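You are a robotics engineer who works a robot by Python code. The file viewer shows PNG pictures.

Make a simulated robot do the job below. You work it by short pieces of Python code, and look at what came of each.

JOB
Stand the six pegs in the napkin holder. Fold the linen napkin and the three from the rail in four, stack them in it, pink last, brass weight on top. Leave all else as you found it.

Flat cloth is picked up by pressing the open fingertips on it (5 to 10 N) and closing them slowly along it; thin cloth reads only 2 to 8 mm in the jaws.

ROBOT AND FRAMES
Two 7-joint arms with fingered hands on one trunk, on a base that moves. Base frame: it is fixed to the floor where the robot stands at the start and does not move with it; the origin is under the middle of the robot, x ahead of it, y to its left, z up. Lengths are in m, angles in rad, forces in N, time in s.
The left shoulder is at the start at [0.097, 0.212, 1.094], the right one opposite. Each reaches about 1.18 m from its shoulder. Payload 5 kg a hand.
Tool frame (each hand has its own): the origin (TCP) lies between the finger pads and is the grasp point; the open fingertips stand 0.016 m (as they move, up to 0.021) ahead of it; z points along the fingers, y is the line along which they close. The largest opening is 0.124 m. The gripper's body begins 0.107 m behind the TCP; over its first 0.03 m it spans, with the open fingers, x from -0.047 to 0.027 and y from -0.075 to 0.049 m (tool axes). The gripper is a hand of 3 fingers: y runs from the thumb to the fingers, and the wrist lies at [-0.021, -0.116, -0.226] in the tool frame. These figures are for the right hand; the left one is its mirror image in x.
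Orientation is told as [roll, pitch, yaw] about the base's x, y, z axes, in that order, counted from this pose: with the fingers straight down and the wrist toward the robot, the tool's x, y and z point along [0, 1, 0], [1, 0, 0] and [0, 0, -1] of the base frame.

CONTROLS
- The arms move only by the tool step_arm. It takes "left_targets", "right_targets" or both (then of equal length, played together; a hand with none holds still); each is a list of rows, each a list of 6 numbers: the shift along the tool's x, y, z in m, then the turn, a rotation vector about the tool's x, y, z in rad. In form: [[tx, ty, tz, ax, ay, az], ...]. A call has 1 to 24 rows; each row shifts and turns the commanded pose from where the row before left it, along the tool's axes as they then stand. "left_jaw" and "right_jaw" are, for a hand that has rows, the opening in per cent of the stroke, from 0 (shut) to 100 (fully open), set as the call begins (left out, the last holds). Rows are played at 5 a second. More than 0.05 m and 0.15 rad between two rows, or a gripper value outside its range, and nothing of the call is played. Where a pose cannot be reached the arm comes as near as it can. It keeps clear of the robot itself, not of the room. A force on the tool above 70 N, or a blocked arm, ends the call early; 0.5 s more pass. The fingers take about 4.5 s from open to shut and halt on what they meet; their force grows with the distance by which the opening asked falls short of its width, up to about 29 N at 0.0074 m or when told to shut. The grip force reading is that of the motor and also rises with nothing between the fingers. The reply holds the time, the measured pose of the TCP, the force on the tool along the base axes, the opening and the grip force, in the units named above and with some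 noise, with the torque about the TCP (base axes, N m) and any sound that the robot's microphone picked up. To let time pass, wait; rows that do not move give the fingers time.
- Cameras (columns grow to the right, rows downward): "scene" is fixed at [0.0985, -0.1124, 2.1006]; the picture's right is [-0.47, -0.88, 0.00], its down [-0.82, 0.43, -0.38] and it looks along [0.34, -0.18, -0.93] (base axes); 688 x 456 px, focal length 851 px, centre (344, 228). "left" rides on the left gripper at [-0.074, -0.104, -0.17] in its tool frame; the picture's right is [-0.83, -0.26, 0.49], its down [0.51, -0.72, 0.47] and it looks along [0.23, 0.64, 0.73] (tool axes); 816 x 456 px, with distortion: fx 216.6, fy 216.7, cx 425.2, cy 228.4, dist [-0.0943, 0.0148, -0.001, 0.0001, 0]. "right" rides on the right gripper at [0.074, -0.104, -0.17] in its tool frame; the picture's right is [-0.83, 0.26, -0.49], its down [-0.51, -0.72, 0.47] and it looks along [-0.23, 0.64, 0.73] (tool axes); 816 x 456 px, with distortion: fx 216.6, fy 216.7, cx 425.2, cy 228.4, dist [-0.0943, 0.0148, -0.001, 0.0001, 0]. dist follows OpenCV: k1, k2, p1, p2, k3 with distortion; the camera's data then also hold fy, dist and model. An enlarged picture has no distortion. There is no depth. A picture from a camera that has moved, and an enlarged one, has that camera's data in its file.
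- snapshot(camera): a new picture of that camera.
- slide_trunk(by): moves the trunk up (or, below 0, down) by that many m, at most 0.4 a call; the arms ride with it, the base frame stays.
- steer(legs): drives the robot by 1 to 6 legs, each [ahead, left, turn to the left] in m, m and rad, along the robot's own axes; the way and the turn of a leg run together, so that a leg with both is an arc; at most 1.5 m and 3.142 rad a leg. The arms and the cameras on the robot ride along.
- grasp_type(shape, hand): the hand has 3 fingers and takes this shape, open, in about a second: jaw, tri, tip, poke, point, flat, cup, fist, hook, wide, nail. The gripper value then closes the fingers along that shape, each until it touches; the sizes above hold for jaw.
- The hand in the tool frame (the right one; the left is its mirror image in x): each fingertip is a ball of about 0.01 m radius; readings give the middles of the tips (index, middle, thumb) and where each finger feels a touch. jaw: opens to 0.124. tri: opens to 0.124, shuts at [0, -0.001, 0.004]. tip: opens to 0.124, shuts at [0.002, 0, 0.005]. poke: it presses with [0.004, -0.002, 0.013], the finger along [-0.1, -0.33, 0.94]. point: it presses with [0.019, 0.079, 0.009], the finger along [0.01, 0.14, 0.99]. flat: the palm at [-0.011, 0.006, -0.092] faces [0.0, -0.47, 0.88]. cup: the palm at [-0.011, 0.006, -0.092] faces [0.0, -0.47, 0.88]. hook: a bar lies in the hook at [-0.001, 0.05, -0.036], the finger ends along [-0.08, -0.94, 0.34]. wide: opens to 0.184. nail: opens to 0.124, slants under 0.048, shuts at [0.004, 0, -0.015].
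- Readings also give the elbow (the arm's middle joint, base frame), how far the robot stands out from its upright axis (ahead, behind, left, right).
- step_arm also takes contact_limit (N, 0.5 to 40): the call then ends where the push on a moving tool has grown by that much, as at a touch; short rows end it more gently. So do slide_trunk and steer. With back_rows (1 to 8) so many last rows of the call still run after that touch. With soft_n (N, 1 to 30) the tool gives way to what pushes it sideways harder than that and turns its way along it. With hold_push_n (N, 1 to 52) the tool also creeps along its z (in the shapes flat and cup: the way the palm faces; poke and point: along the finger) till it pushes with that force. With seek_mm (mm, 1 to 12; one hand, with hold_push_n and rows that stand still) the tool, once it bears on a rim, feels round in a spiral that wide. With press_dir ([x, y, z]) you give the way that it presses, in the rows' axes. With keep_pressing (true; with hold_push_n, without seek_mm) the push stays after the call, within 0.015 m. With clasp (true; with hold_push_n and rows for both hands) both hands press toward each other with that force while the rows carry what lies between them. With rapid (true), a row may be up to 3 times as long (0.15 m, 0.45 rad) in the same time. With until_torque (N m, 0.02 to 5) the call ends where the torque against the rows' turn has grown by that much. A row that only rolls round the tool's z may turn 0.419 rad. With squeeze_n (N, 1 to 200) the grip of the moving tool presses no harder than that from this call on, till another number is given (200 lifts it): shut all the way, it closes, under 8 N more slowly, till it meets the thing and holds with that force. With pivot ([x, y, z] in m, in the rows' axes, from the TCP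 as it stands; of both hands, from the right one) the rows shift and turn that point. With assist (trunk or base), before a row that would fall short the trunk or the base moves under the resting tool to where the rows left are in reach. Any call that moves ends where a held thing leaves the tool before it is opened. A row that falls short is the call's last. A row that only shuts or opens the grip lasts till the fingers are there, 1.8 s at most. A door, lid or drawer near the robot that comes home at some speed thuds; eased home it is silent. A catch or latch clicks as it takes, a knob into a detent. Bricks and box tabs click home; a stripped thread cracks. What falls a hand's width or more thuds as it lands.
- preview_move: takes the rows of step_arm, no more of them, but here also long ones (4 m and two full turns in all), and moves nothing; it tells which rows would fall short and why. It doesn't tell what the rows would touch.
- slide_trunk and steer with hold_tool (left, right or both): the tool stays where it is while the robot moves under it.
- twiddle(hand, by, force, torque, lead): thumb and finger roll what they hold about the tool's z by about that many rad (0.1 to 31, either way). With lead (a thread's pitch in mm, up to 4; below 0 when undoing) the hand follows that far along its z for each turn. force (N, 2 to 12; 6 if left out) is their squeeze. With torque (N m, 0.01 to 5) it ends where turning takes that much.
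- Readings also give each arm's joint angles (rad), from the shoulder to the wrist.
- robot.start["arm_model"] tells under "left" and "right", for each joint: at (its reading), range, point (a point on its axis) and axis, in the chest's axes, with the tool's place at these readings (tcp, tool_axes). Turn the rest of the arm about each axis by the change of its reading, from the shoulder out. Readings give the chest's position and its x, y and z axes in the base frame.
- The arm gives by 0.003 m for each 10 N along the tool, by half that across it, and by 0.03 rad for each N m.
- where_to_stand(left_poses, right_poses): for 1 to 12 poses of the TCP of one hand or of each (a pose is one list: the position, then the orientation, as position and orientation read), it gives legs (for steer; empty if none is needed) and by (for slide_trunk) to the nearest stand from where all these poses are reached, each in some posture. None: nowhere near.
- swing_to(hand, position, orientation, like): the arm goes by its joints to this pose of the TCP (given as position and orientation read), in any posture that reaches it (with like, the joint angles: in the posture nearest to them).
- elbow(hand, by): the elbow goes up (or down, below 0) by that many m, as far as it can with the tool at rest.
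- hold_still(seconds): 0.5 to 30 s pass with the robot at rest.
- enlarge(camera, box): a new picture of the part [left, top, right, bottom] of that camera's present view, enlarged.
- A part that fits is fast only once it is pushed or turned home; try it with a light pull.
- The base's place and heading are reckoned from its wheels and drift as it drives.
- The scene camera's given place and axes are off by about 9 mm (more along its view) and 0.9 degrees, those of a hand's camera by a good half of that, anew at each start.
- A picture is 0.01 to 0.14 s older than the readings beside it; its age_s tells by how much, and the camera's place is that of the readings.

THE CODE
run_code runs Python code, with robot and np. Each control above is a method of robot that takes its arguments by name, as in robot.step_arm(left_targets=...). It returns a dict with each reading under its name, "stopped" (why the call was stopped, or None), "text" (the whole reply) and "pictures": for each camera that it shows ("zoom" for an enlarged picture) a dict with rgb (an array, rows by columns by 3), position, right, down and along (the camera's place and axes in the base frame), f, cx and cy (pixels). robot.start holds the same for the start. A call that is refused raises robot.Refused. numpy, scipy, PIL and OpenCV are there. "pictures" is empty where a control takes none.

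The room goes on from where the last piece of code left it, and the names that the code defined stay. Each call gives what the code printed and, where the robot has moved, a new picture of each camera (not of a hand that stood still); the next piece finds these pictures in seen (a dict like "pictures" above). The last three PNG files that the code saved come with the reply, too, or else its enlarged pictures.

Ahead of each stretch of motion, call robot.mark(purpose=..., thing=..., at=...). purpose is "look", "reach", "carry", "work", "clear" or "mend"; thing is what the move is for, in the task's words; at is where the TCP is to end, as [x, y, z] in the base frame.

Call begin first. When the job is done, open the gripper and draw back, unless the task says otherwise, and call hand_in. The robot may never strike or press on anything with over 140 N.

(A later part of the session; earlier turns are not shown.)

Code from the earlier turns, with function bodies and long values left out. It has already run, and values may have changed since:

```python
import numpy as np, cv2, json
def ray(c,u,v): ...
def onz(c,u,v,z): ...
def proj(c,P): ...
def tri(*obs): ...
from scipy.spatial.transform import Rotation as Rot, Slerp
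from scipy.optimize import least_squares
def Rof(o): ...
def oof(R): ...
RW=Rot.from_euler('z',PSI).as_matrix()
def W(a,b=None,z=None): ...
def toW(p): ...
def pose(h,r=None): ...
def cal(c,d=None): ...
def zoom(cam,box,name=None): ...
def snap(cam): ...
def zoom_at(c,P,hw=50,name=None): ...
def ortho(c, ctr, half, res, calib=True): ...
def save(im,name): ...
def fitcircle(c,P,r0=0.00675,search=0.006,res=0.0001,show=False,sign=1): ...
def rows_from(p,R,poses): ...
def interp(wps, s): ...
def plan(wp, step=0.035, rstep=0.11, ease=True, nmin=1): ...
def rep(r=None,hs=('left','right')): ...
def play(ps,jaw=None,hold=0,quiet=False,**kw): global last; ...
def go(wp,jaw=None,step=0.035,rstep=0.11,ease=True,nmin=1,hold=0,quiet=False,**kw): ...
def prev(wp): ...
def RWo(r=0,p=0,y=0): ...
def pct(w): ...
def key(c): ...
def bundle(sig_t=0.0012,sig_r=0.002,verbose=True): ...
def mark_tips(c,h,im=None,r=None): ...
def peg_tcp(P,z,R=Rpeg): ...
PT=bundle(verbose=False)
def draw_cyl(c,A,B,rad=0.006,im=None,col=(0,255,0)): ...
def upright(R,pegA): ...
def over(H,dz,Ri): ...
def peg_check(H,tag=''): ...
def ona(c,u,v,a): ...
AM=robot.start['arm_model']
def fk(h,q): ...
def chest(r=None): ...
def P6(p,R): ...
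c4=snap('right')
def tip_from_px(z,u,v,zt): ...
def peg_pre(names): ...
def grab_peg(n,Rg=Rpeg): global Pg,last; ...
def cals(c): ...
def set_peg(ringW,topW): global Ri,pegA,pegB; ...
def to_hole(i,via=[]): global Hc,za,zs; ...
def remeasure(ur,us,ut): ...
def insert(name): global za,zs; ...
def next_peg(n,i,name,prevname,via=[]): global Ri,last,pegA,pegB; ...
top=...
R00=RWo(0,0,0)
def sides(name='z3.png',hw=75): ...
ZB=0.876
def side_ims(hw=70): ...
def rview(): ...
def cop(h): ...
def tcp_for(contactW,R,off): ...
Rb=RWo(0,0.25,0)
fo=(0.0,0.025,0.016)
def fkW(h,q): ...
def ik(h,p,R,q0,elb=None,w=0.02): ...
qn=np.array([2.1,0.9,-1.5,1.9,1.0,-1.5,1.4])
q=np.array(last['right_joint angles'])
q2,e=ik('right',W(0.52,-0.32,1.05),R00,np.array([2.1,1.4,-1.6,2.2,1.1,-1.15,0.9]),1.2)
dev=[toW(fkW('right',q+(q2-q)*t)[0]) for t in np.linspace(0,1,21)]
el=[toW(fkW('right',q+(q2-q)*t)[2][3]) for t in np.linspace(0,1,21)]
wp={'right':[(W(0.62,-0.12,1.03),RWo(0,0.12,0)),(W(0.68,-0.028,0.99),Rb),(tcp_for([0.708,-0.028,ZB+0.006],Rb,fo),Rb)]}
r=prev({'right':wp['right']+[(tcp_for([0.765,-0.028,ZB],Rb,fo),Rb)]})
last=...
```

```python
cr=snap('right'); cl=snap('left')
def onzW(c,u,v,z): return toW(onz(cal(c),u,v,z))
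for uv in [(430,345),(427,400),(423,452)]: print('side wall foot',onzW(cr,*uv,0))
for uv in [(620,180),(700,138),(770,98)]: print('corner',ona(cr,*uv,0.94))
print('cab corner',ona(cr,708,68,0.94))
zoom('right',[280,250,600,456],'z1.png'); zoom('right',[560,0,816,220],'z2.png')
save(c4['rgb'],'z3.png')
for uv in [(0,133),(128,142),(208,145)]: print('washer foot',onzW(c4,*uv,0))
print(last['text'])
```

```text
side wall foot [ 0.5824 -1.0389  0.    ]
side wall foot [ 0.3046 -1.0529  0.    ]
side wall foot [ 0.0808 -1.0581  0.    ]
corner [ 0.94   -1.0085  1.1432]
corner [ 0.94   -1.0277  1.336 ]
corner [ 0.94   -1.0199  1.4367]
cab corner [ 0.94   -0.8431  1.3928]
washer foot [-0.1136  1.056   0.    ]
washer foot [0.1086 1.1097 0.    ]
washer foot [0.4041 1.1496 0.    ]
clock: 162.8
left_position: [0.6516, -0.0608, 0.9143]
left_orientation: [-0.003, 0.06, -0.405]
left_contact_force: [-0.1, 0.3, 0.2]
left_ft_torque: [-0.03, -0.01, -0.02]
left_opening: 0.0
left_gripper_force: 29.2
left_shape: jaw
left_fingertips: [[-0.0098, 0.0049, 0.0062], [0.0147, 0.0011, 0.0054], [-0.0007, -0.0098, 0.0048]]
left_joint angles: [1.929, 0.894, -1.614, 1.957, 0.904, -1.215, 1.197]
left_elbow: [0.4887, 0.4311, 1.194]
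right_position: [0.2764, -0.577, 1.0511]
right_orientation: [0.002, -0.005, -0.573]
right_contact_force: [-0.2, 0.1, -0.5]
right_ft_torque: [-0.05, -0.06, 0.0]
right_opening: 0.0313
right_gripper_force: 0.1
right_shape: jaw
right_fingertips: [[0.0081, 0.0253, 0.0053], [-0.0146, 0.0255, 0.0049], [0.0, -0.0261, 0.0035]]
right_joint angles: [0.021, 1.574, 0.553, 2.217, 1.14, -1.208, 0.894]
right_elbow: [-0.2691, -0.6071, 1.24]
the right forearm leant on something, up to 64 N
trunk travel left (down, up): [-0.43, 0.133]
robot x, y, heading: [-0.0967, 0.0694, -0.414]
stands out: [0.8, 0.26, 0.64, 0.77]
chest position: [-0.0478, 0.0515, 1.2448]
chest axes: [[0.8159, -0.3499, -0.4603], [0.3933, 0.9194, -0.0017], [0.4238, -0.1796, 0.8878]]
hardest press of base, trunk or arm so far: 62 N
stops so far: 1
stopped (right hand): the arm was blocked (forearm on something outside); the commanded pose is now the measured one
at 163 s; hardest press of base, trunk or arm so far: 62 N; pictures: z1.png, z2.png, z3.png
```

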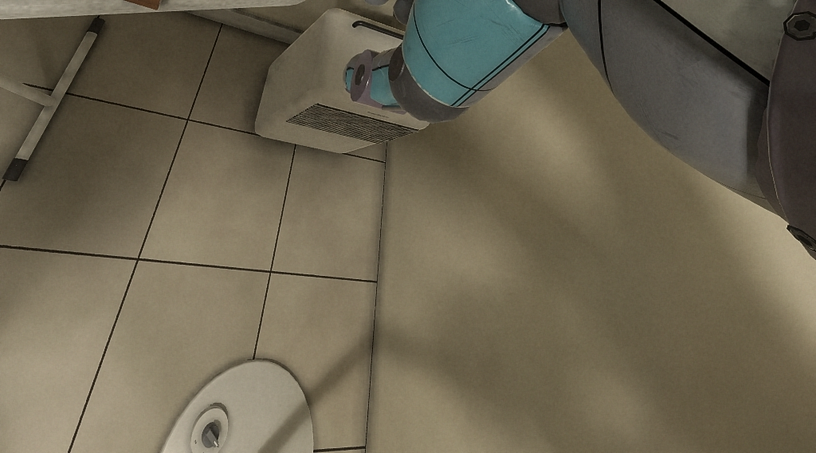

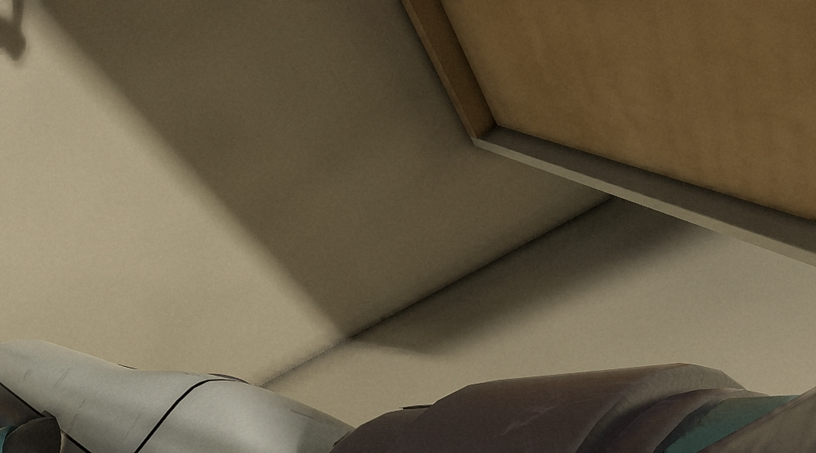

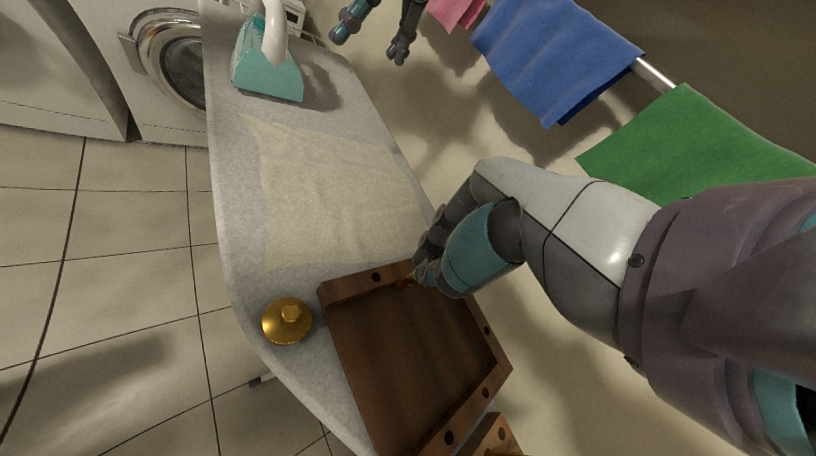

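```python
def camof(h,p,R):
    c=dict(snap_cache[h]); p0,R0_=snap_pose[h]; D=R@R0_.T
    c['position']=p+D@(np.array(c['position'])-p0)
    for k in ('right','down','along'): c[k]=D@np.array(c[k])
    return c
snap_cache={'right':cr,'left':cl}; snap_pose={h:pose(h) for h in ('left','right')}
cprev=camof('right',W(0.5089,-0.3393,1.0498),RWo(0.005,-0.003,0.004))
zz=zoom('right',[310,405,420,456],'z1.png')
rim=[(326,455),(338,436),(352,428),(366,426),(380,431),(389,441),(392,453)]
for z in (0.03,0.3):
    P=np.array([onz(cal(cr),*uv,z) for uv in rim]); print(z,toW(P)[:,:2].round(2).tolist()); print('  would have shown before at',proj(cal(cprev),P).round(0).tolist())
sh=0.10
qn=np.array([1.8,0.7,-1.4,1.9,0.8,-1.3,1.2])
for h,P,o in [('left',(0.555,-0.14,0.92),(0,-0.5,-0.26)),('left',(0.70,-0.14,1.02),(0,-0.8,-0.26)),('left',(0.845,-0.08,1.27),(0,-0.95,0)),('left',(0.845,0.53,1.27),(0,-0.95,0)),('right',(0.845,0.3,1.27),(0,-0.95,0)),('right',(0.845,-0.3,1.27),(0,-0.95,0)),('right',(0.555,-0.24,0.92),(0,-0.5,0.26)),('right',(0.47,0.05,0.89),(0,0,0.4)),('left',(0.47,0.15,0.89),(0,0,-0.4)),('left',(0.48,-0.105,0.91),(0,0,0))]:
    q_,e=ik(h,W(P[0],P[1]-sh,P[2]),RWo(*o),qn,1.15); print(h,P,q_.round(2),round(e,4),(toW(fkW(h,q_)[2][3])+[0,sh,0]).round(2))
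```

```text
0.03 [[0.07, -0.59], [0.14, -0.62], [0.17, -0.67], [0.18, -0.73], [0.16, -0.8], [0.13, -0.86], [0.08, -0.88]]
  would have shown before at [[323.0, 476.0], [337.0, 457.0], [352.0, 451.0], [367.0, 451.0], [380.0, 459.0], [387.0, 472.0], [388.0, 486.0]]
0.3 [[0.14, -0.53], [0.19, -0.56], [0.22, -0.6], [0.23, -0.64], [0.21, -0.7], [0.19, -0.74], [0.15, -0.76]]
  would have shown before at [[327.0, 478.0], [341.0, 460.0], [356.0, 453.0], [370.0, 453.0], [383.0, 461.0], [391.0, 474.0], [392.0, 488.0]]
left (0.555, -0.14, 0.92) [ 1.88  0.13 -1.79  1.89  0.18 -1.48  1.72] 0.0 [0.42 0.36 1.15]
left (0.7, -0.14, 1.02) [ 1.87  0.16 -1.67  1.68 -0.09 -1.27  1.64] 0.0 [0.42 0.38 1.15]
left (0.845, -0.08, 1.27) [ 1.86  0.04 -1.14  1.37 -0.19 -1.26  1.2 ] 0.0 [0.43 0.32 1.16]
left (0.845, 0.53, 1.27) [ 1.68  1.02 -0.9   1.65  0.33 -0.62  0.96] 0.0 [0.22 0.73 1.16]
right (0.845, 0.3, 1.27) [ 1.86  0.11 -1.15  1.44 -0.16 -1.25  1.2 ] 0.0 [ 0.43 -0.1   1.16]
right (0.845, -0.3, 1.27) [ 1.66  1.04 -0.88  1.62  0.38 -0.57  0.91] 0.0 [ 0.21 -0.48  1.16]
right (0.555, -0.24, 0.92) [ 1.23  1.49 -1.14  2.16  0.13 -0.43  1.32] 0.0 [ 0.01 -0.56  1.2 ]
right (0.47, 0.05, 0.89) [ 1.77  0.92 -1.57  2.31  0.72 -1.19  1.12] 0.0 [ 0.26 -0.44  1.15]
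left (0.47, 0.15, 0.89) [ 1.81  0.78 -1.62  2.28  0.7  -1.25  1.22] 0.0 [0.31 0.65 1.15]
left (0.48, -0.105, 0.91) [ 1.87  0.11 -1.63  1.89  0.75 -1.69  1.75] 0.0 [0.43 0.36 1.15]
at 163 s; hardest press of base, trunk or arm so far: 62 N; pictures: z1.png
```

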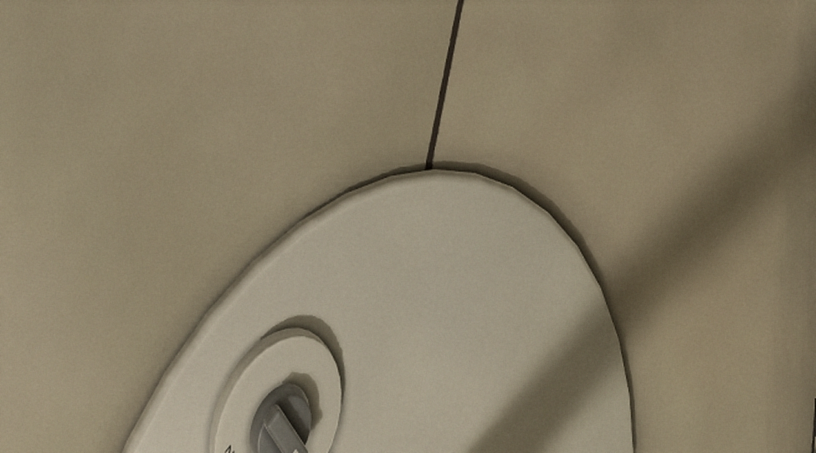

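```python
robot.mark(purpose='mend',thing='stance away from the stand on the right',at=list(W(0.48,-0.25,1.05)))
last=robot.steer(legs=[[0.0,0.17,0.011]],hold_tool='left'); rep(); print(last['robot x, y, heading'],last['right_joint angles'],last['stands out'])
q=np.array(last['right_joint angles']); 
qt=q.copy(); qt[0]=2.05; qt[2]=q[2]-(2.05-q[0]); qt[1]=1.42
p2,R2,pts=fkW('right',qt); print(toW(p2),oof(RW.T@R2),toW(pts[3]))
dev=[toW(fkW('right',q+(qt-q)*t)[0]) for t in np.linspace(0,1,21)]; print('   range',np.min(dev,0).round(2),np.max(dev,0).round(2))
el=[toW(fkW('right',q+(qt-q)*t)[2][3]) for t in np.linspace(0,1,21)]; print('   elbow',np.min(el,0).round(2),np.max(el,0).round(2))
```

```text
l W [0.6234 0.2143 0.9148] rpyW [-0.007  0.057  0.009] F [-0.4 -0.2 -0.2] open 0.0 g 29.3 elbW [0.37 0.65 1.18] t 167.1
r W [ 0.4886 -0.2329  1.0523] rpyW [ 0.002 -0.004 -0.152] F [-0.1  0.3 -0.3] open 0.0313 g 0.0 elbW [ 0.   -0.48  1.24] t 167.1
  | the right forearm leant on something, up to 46 N
  | hardest press of base, trunk or arm so far: 62 N
  | stops so far: 1
[-0.0299, 0.2351, -0.387] [0.021, 1.576, 0.553, 2.217, 1.141, -1.208, 0.894] [0.8, 0.26, 0.51, 0.77]
[ 0.5162 -0.1506  1.051 ] [ 0.0046 -0.0036 -0.0029] [ 0.0718 -0.4688  1.2409]
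   range [ 0.49 -0.23  1.04] [ 0.52 -0.15  1.05]
   elbow [-0.   -0.48  1.21] [ 0.07 -0.47  1.24]
at 167 s; hardest press of base, trunk or arm so far: 62 N; pictures: scene, right, left
```

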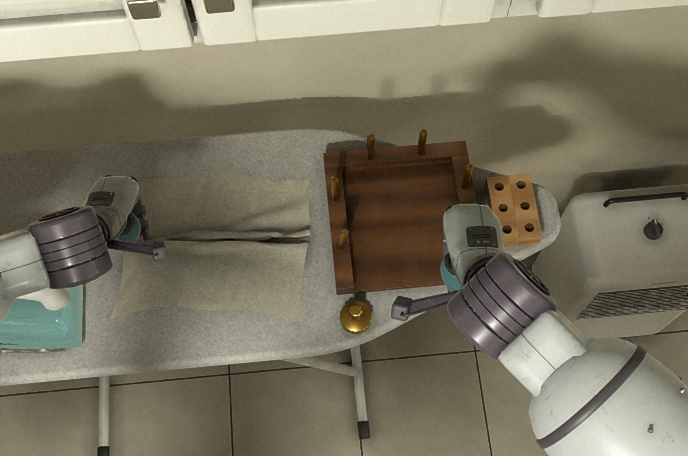

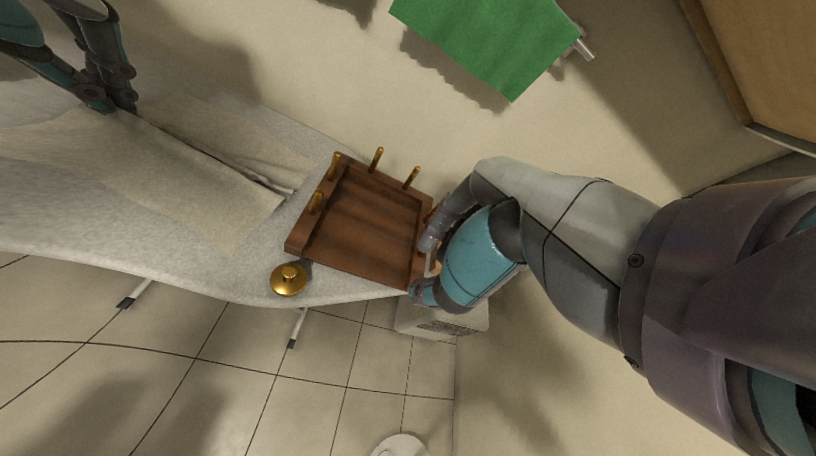

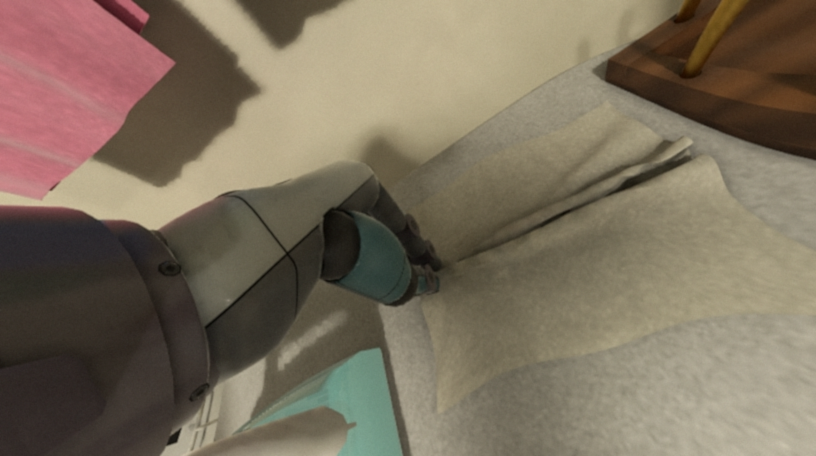

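```python
crA=snap('right'); zA=zoom('right',[270,130,450,310])
last=robot.swing_to(hand='right',position=list(map(float,p2)),orientation=list(map(float,oof(R2))),like=list(map(float,qt))); rep(); print(last['right_joint angles'])
zB=zoom('right',[300,130,480,310]); zS=zoom('scene',[310,115,500,345]); zL=zoom('left',[580,0,816,170])
def overlay(z,pts):
    im=z['rgb'].copy()
    for P in pts:
        u,v=proj(cal(z),P); 
        if abs(u)<2000 and abs(v)<2000: cv2.circle(im,(int(round(u)),int(round(v))),2,(0,255,0),-1)
    return im
HC=[W(0.7465,-0.0765,0.9035),W(0.5215,-0.0805,0.9035)]
PTs=[PT['H%d'%i]+[0,0,0.061] for i in range(1,7)]+HC
save(np.vstack([overlay(zA,PTs),overlay(zB,PTs)]),'z1.png'); save(overlay(zS,PTs),'z2.png'); save(overlay(zL,PTs),'z3.png')
```

```text
STOPPED: stopped (right hand): the arm was blocked (forearm on something outside); the commanded pose is now the measured one
l W [0.6235 0.2163 0.9143] rpyW [-0.01   0.058  0.009] F [ 0.2  0.3 -0.1] open 0.0 g 28.3 elbW [0.37 0.65 1.18] t 169.6
r W [ 0.4886 -0.2288  1.0535] rpyW [ 0.006 -0.009 -0.149] F [-0.2  0.4 -0.4] open 0.0313 g 0.1 elbW [ 0.   -0.48  1.24] t 169.6
  | the right forearm leant on something, up to 75 N
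  | hardest press of base, trunk or arm so far: 72 N
  | stops so far: 2
  | stopped (right hand): the arm was blocked (forearm on something outside); the commanded pose is now the measured one
[0.024, 1.573, 0.552, 2.218, 1.143, -1.203, 0.894]
at 170 s; hardest press of base, trunk or arm so far: 72 N; pictures: scene, right, z1.png, z2.png, z3.png
```

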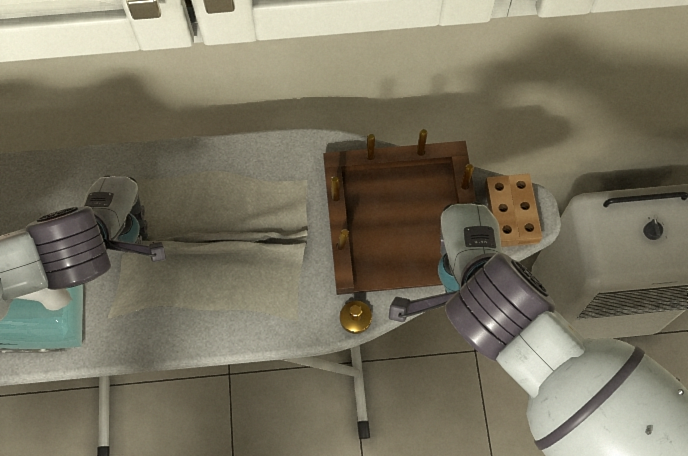

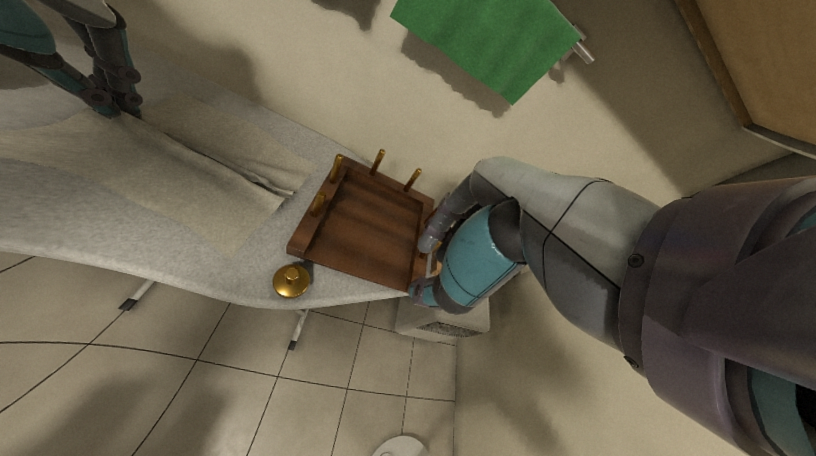

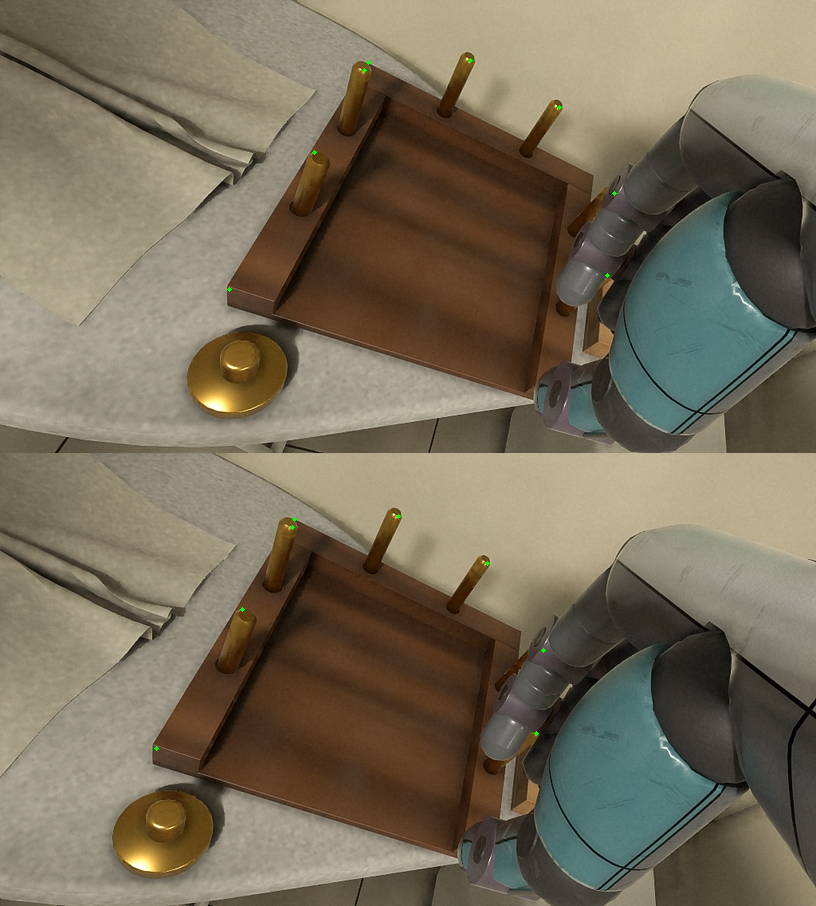

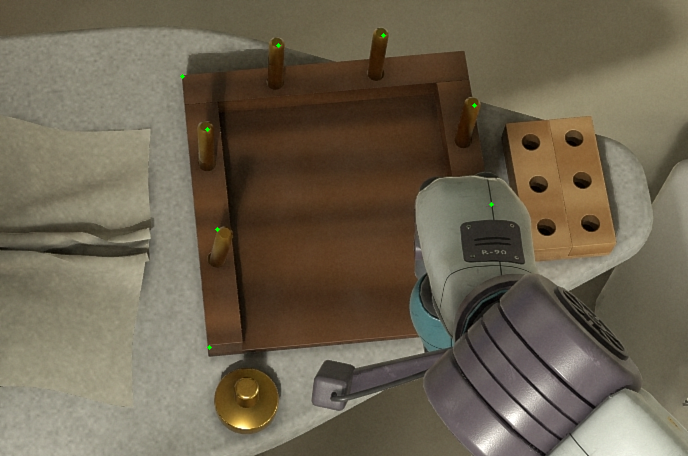

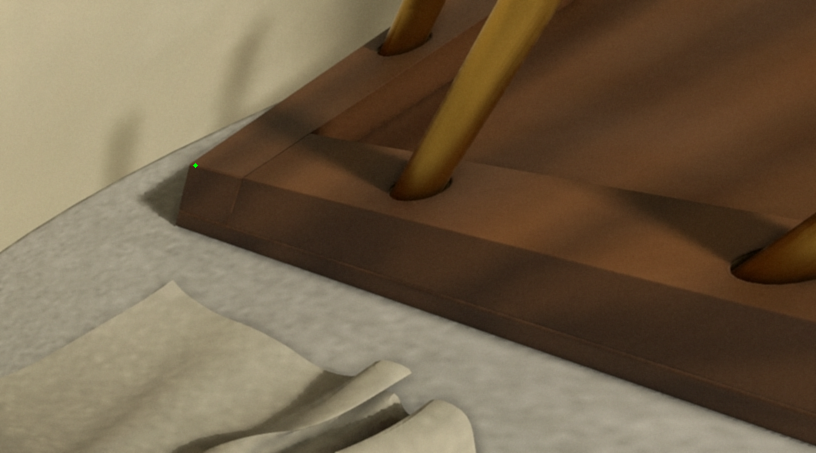

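```python
print(last['chest axes'])
robot.mark(purpose='mend',thing='lift the right elbow clear',at=list(W(0.49,-0.23,1.16)))
last=robot.slide_trunk(by=0.11,hold_tool='left'); rep(); print(last['right_joint angles'],last['chest position'],last['chest axes'],last['stands out'],last['robot x, y, heading'])
cr=snap('right'); zz=zoom('right',[330,380,500,456],'z1.png')
P=np.array([W(*p_,0.03) for p_ in [[0.07, -0.59], [0.14, -0.62], [0.17, -0.67], [0.18, -0.73], [0.16, -0.8], [0.13, -0.86], [0.08, -0.88]]])
save(overlay(zz,P),'z1.png')
```

```text
[[0.8213, -0.3362, -0.4609], [0.3766, 0.9264, -0.0046], [0.4285, -0.1697, 0.8875]]
l W [0.6245 0.2119 0.913 ] rpyW [-0.005  0.059  0.009] F [ 0.1 -0.2 -0.1] open 0.0 g 28.9 elbW [0.33 0.61 1.27] t 172.0
r W [ 0.4899 -0.2338  1.16  ] rpyW [ 0.009 -0.007 -0.149] F [ 0.1 -0.1  0.1] open 0.0313 g 0.1 elbW [-0.   -0.46  1.49] t 172.0
  | the right forearm leant on something, up to 53 N
  | hardest press of base, trunk or arm so far: 72 N
  | stops so far: 2
[-0.119, 1.871, 0.225, 2.11, 1.196, -0.897, 1.03] [-0.0239, 0.2329, 1.3615] [[0.9051, -0.3678, -0.2136], [0.3765, 0.9264, 0.0001], [0.1978, -0.0805, 0.9769]] [0.8, 0.26, 0.49, 0.76] [-0.0299, 0.235, -0.387]
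at 173 s; hardest press of base, trunk or arm so far: 72 N; pictures: scene, right, left, z1.png
```

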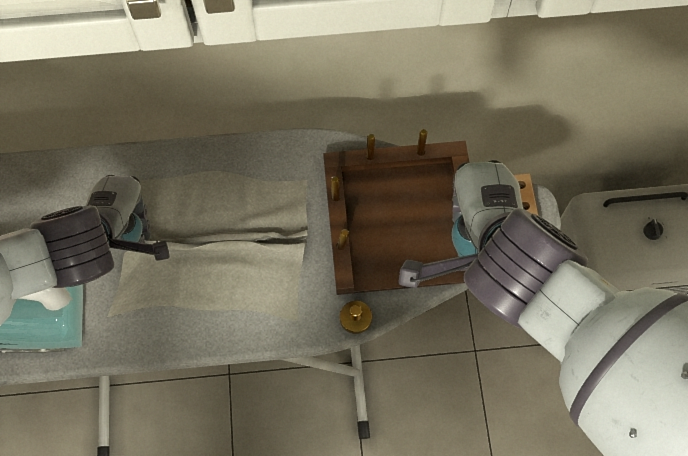

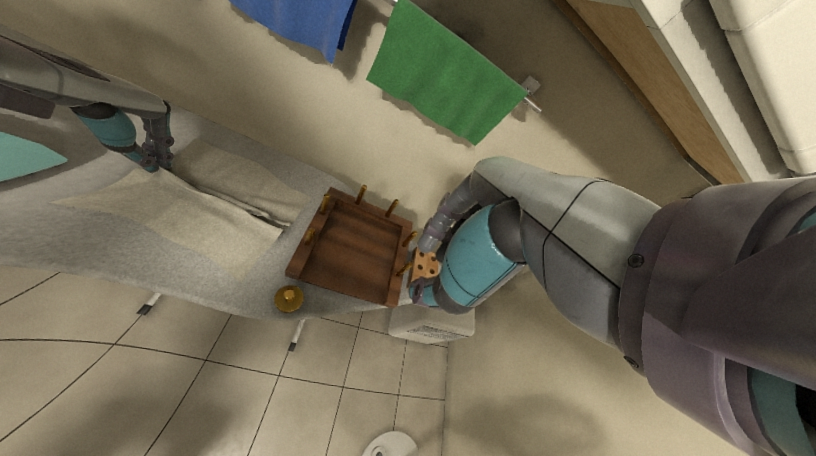

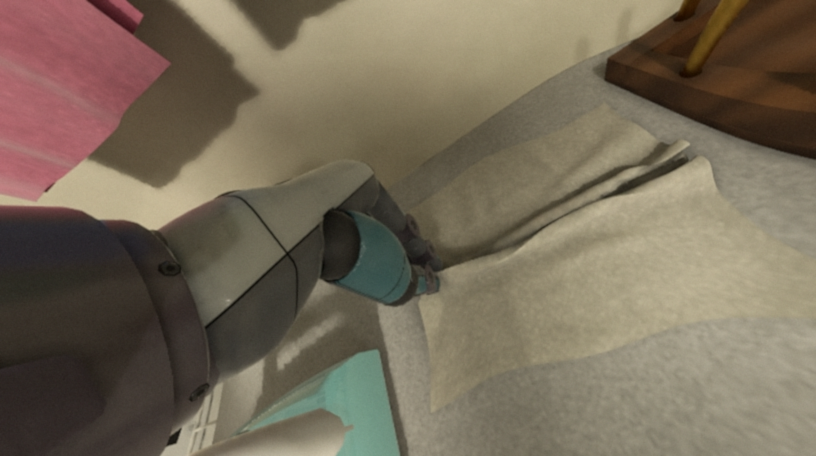

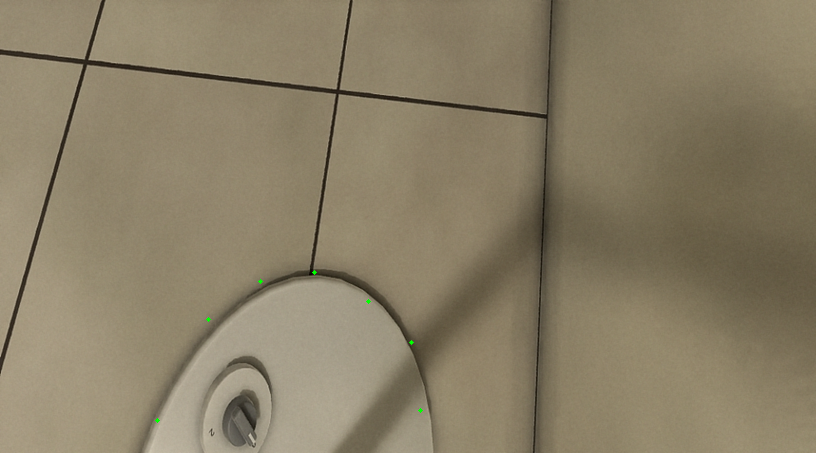

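```python
q=np.array(last['right_joint angles'])
best=[]
for P in [(0.52,-0.15,1.10),(0.54,-0.10,1.08),(0.52,-0.2,1.1)]:
  for ez in (1.36,1.40):
    qt,e=ik('right',W(*P),RWo(0,0.05,0),np.array([2.1,1.3,-1.9,2.2,1.1,-1.0,1.0]),ez)
    F=[fkW('right',q+(qt-q)*t) for t in np.linspace(0,1,21)]
    dev=[toW(f[0]) for f in F]; el=[toW(f[2][3]) for f in F]; wr=[toW(f[2][5]) for f in F]
    print(P,ez,qt.round(2),round(e,4)); print('   tcp',np.min(dev,0).round(2),np.max(dev,0).round(2),'elbow',np.min(el,0).round(2),np.max(el,0).round(2),'wrist',np.min(wr,0).round(2),np.max(wr,0).round(2)); best.append(qt)
```

```text
(0.52, -0.15, 1.1) 1.36 [ 1.9   1.3  -1.76  2.07  1.1  -1.09  0.92] 0.0
   tcp [ 0.46 -0.3   1.08] [ 0.52 -0.15  1.16] elbow [-0.06 -0.48  1.33] [ 0.08 -0.46  1.49] wrist [ 0.34 -0.31  1.31] [ 0.42 -0.17  1.38]
(0.52, -0.15, 1.1) 1.4 [ 2.12  1.28 -2.02  2.07  1.11 -1.02  0.95] 0.0
   tcp [ 0.46 -0.3   1.07] [ 0.52 -0.15  1.16] elbow [-0.07 -0.48  1.34] [ 0.08 -0.45  1.49] wrist [ 0.34 -0.31  1.3 ] [ 0.42 -0.17  1.38]
(0.54, -0.1, 1.08) 1.36 [ 1.86  1.19 -1.77  2.05  1.03 -1.09  1.03] 0.0
   tcp [ 0.46 -0.29  1.06] [ 0.54 -0.1   1.16] elbow [-0.06 -0.48  1.31] [ 0.13 -0.43  1.49] wrist [ 0.34 -0.3   1.28] [ 0.44 -0.12  1.38]
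(0.54, -0.1, 1.08) 1.4 [ 2.05  1.17 -1.99  2.05  1.05 -1.03  1.07] 0.0
   tcp [ 0.46 -0.29  1.05] [ 0.54 -0.1   1.16] elbow [-0.06 -0.48  1.32] [ 0.13 -0.43  1.49] wrist [ 0.34 -0.3   1.28] [ 0.44 -0.12  1.38]
(0.52, -0.2, 1.1) 1.36 [ 1.93  1.37 -1.79  2.02  1.15 -1.04  0.8 ] 0.0
   tcp [ 0.46 -0.31  1.08] [ 0.52 -0.2   1.16] elbow [-0.07 -0.49  1.34] [ 0.05 -0.46  1.49] wrist [ 0.34 -0.32  1.31] [ 0.42 -0.22  1.38]
(0.52, -0.2, 1.1) 1.4 [ 2.19  1.35 -2.08  2.02  1.17 -0.98  0.83] 0.0
   tcp [ 0.45 -0.31  1.08] [ 0.52 -0.2   1.16] elbow [-0.07 -0.49  1.34] [ 0.05 -0.46  1.49] wrist [ 0.34 -0.32  1.3 ] [ 0.42 -0.22  1.38]
at 173 s; hardest press of base, trunk or arm so far: 72 N; pictures: none, as the robot has not moved
```

```python
qt=best[1]; p2,R2,_=fkW('right',qt)
robot.mark(purpose='mend',thing='right arm posture, for the linen napkin',at=list(p2))
last=robot.swing_to(hand='right',position=list(map(float,p2)),orientation=list(map(float,oof(R2))),like=list(map(float,qt))); rep(); print(last['right_joint angles'],last['chest axes'])
zB=zoom('right',[280,130,480,340]); zS=zoom('scene',[310,115,500,345]); zL=zoom('left',[580,0,816,170])
save(overlay(zB,PTs),'z1.png'); save(overlay(zL,PTs),'z3.png')
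top(ctr=(0.62,0.09),half=(0.17,0.18),res=0.0004,name='z2.png',gain=1.3);
```

```text
l W [0.6236 0.2122 0.9131] rpyW [-0.005  0.059  0.009] F [-0.1 -0.   0.1] open 0.0 g 29.0 elbW [0.33 0.61 1.27] t 180.9
r W [ 0.5199 -0.15    1.0996] rpyW [-0.     0.05   0.003] F [-0.1 -0.  -0.5] open 0.0313 g 0.1 elbW [ 0.08 -0.45  1.39] t 180.9
  | hardest press of base, trunk or arm so far: 72 N
  | stops so far: 2
[2.093, 1.283, -1.991, 2.065, 1.112, -1.026, 0.944] [[0.9057, -0.3682, -0.21], [0.3765, 0.9264, -0.0001], [0.1946, -0.079, 0.9777]]
at 181 s; hardest press of base, trunk or arm so far: 72 N; pictures: scene, right, z1.png, z3.png, z2.png
```

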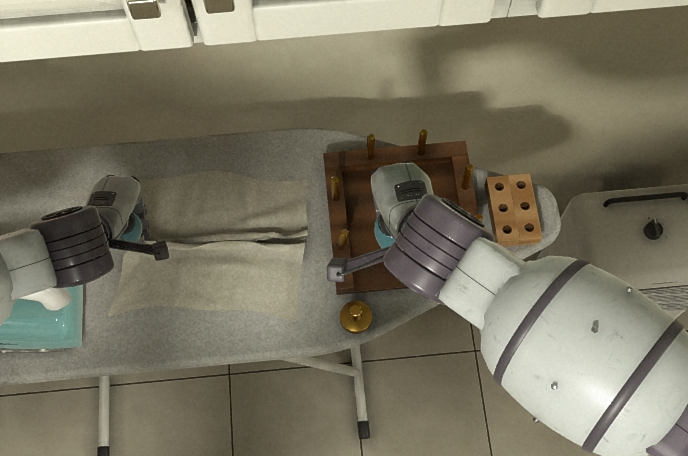

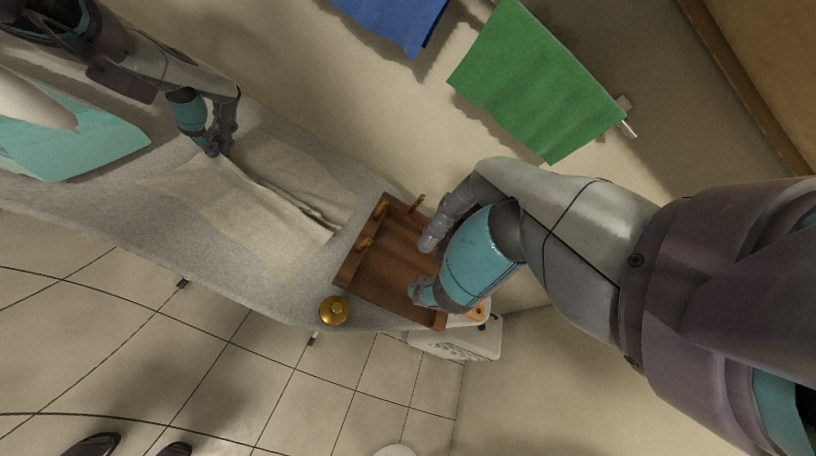

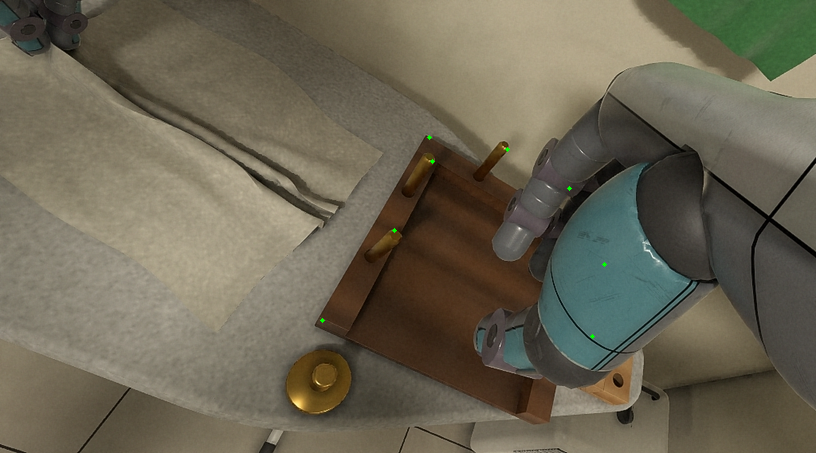

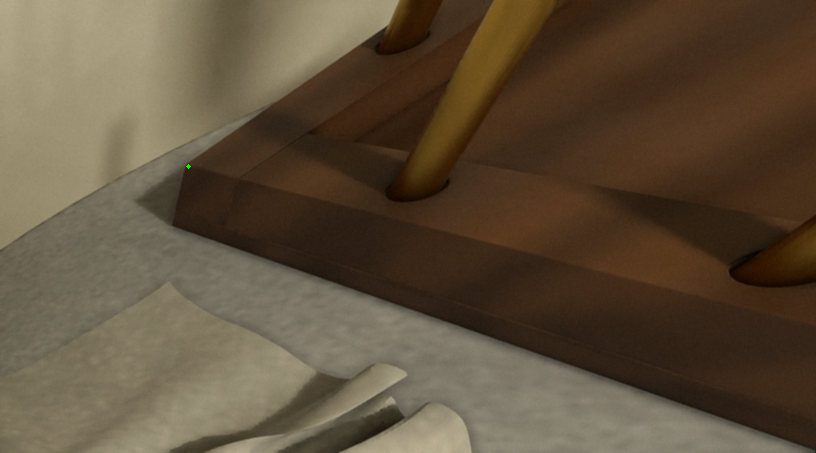

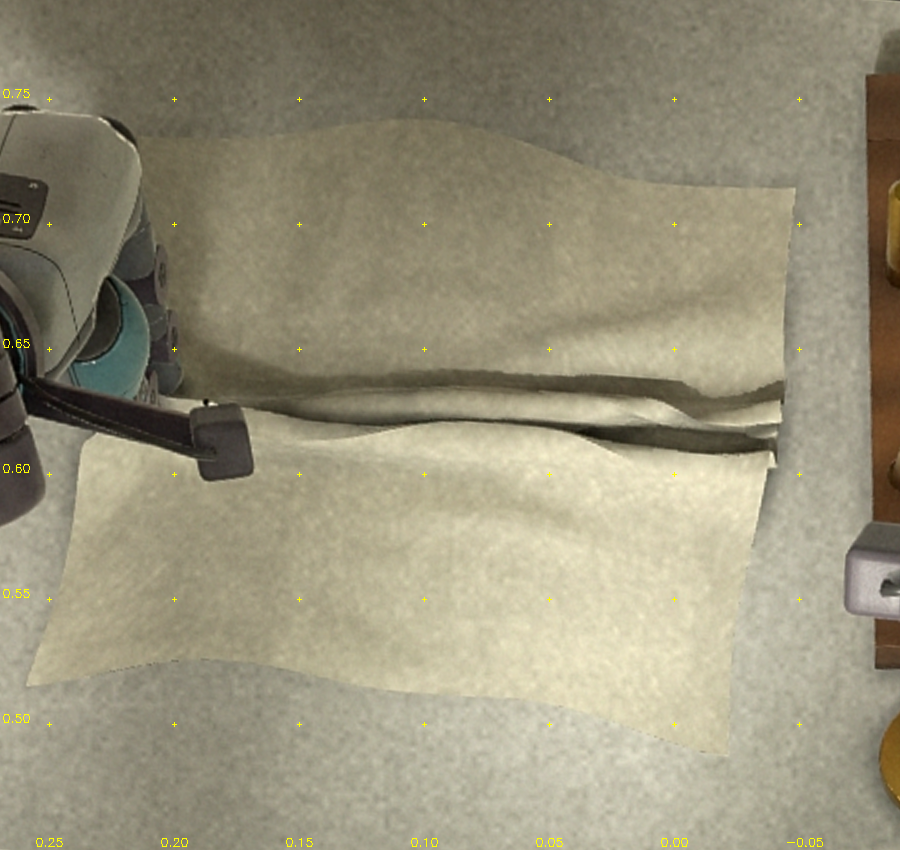

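```python
def ik_step(h,q,p,R):
    for _ in range(8):
        cp,cR=chest(); a,B,pts,ax=fk(h,q); a=cp+cR@a; B=cR@B; pts=cp+pts@cR.T; ax=ax@cR.T
        e=np.r_[p-a,Rot.from_matrix(R@B.T).as_rotvec()]
        J=np.vstack([np.cross(ax,a-pts).T,ax.T])
        q=q+J.T@np.linalg.solve(J@J.T+1e-5*np.eye(6),e)
    return q
def audit(ps,verbose=True):
    ok=True
    for h,pp in ps.items():
        q=np.array(last[h+'_joint angles']); lo,hi=np.array(AM[h]['range']).T; fan=cab=lim=9; E=[]
        for p,R in pp:
            q=ik_step(h,q,p,R); pts=toW(fkW(h,q)[2]); E.append(pts[3]); lim=min(lim,(q-lo).min(),(hi-q).min())
            S=[(pts[3]+(pts[5]-pts[3])*t,r) for t,r in zip(np.linspace(0,1,7),[.085,.08,.085,.085,.075,.055,.058])]
            S+=[(toW(p+R@np.array(o)),r) for o,r in [((0,-0.06,-0.16),.045),((0,0.01,-0.11),.04),((0,0.035,-0.08),.028)]]
            for c,r in S:
                fan=min(fan,np.linalg.norm(np.maximum([c[0]-0.22,c[1]+0.46,c[2]-1.17],0))-r)
                cab=min(cab,np.linalg.norm(np.maximum([0.595-c[0],1.405-c[2]],0))-r)
        if verbose: print('audit',h,'fan %.3f cab %.3f limit %.2f'%(fan,cab,lim),'elbow end',E[-1].round(2),'q',q.round(2))
        ok&=fan>0.025 and cab>0.015
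    return ok
def sgo(wp,jaw=None,step=0.035,rstep=0.11,ease=True,nmin=1,hold=0,quiet=False,**kw):
    ps=plan(wp,step,rstep,ease,nmin)
    if not audit(ps): raise RuntimeError('audit failed')
    a={h+'_targets':rows_from(*pose(h),[p[int(i)] for i in np.unique(np.linspace(0,len(p)-1,min(len(p),20)).round())]) for h,p in ps.items()}
    t=robot.preview_move(**a)['text']
    if 'short' in t: raise RuntimeError(t)
    r=play(ps,jaw,hold,quiet,**kw)
    if 'leant' in r['text']: raise RuntimeError('leant')
    return r
_rep=rep
def rep(r=None,hs=('left','right')):
    r=r or last
    if r.get('stopped'): print('STOPPED:',r['stopped'][:110])
    for h in hs:
        o=np.array(r[h+'_orientation']); 
        print(h[0],'W',toW(r[h+'_position']),'rpy',oof(RW.T@Rof(o)).round(3),'F',toW(r[h+'_contact_force']).round(1),'Tb %.2f'%toW(r[h+'_ft_torque'])[1],'open',r[h+'_opening'],'g',r[h+'_gripper_force'],'elb',toW(r[h+'_elbow']).round(2),'t',r['clock'])
    for l in r['text'].split('\n'):
        if 'touch' in l or not any(l.startswith(k) for k in ('clock','left_','right_','trunk travel','robot x','stands out','chest','hardest','stops so far','stopped','left joints','right joints')): print('  |',l)
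robot.mark(purpose='mend',thing='linen napkin, pull out the pleats',at=list(W(0.735,-0.015,0.897)))
sgo({'right':[(W(0.60,-0.06,1.02),RWo(0,0.15,0)),(W(0.675,-0.015,0.96),Rb),(tcp_for([0.703,-0.015,ZB+0.008],Rb,fo),Rb)]},step=0.035)
go({'right':[(tcp_for([0.703,-0.015,ZB-0.004],Rb,fo),Rb)]},step=0.002,contact_limit=2,ease=False)
p,R=pose('right'); 
last=robot.step_arm(right_targets=[[*map(float,R.T@W(0.006,0,0)),0,0,0]]*9); rep(hs=['right'])
I=[zoom('left',[500,50,790,220])['rgb']]
p,R=pose('right')
go({'right':[(p+[0,0,0.02],Rb)]},step=0.012)
I.append(zoom('left',[500,50,790,220])['rgb']); save(np.vstack(I),'z1.png')
top(cam='left',ctr=(0.62,0.07),half=(0.17,0.16),res=0.0004,name='z2.png',gain=1.1);
top(ctr=(0.62,0.09),half=(0.17,0.18),res=0.0004,name='z3.png',gain=1.3);
```

```text
audit right fan 0.143 cab 0.095 limit 0.47 elbow end [ 0.3  -0.28  1.34] q [ 1.77  0.68 -2.01  1.41  1.29 -0.86  0.92]
r W [ 0.6833 -0.0157  0.9064] rpy [-0.003  0.25  -0.   ] F [-0.6 -0.2 -0.3] Tb -0.12 open 0.0313 g 0.1 elb [ 0.3  -0.28  1.34] t 183.4
STOPPED: stopped in row 7 (right hand): the force on the tool changed by as much as was asked; the commanded pose now l
r W [ 0.6836 -0.015   0.8966] rpy [-0.002  0.25  -0.   ] F [-0.2 -0.1  0.5] Tb -0.05 open 0.0313 g 0.1 elb [ 0.31 -0.28  1.33] t 185.4
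r W [ 0.7367 -0.0154  0.8963] rpy [-0.002  0.25  -0.   ] F [-0.2 -0.3 -0.2] Tb -0.04 open 0.0311 g 0.0 elb [ 0.33 -0.24  1.32] t 187.8
r W [ 0.7365 -0.0156  0.9165] rpy [ 0.005  0.248 -0.005] F [-0.3 -0.6 -0.3] Tb -0.08 open 0.0311 g 0.0 elb [ 0.32 -0.25  1.33] t 188.9
at 189 s; hardest press of base, trunk or arm so far: 72 N; pictures: scene, right, z1.png, z2.png, z3.png
```

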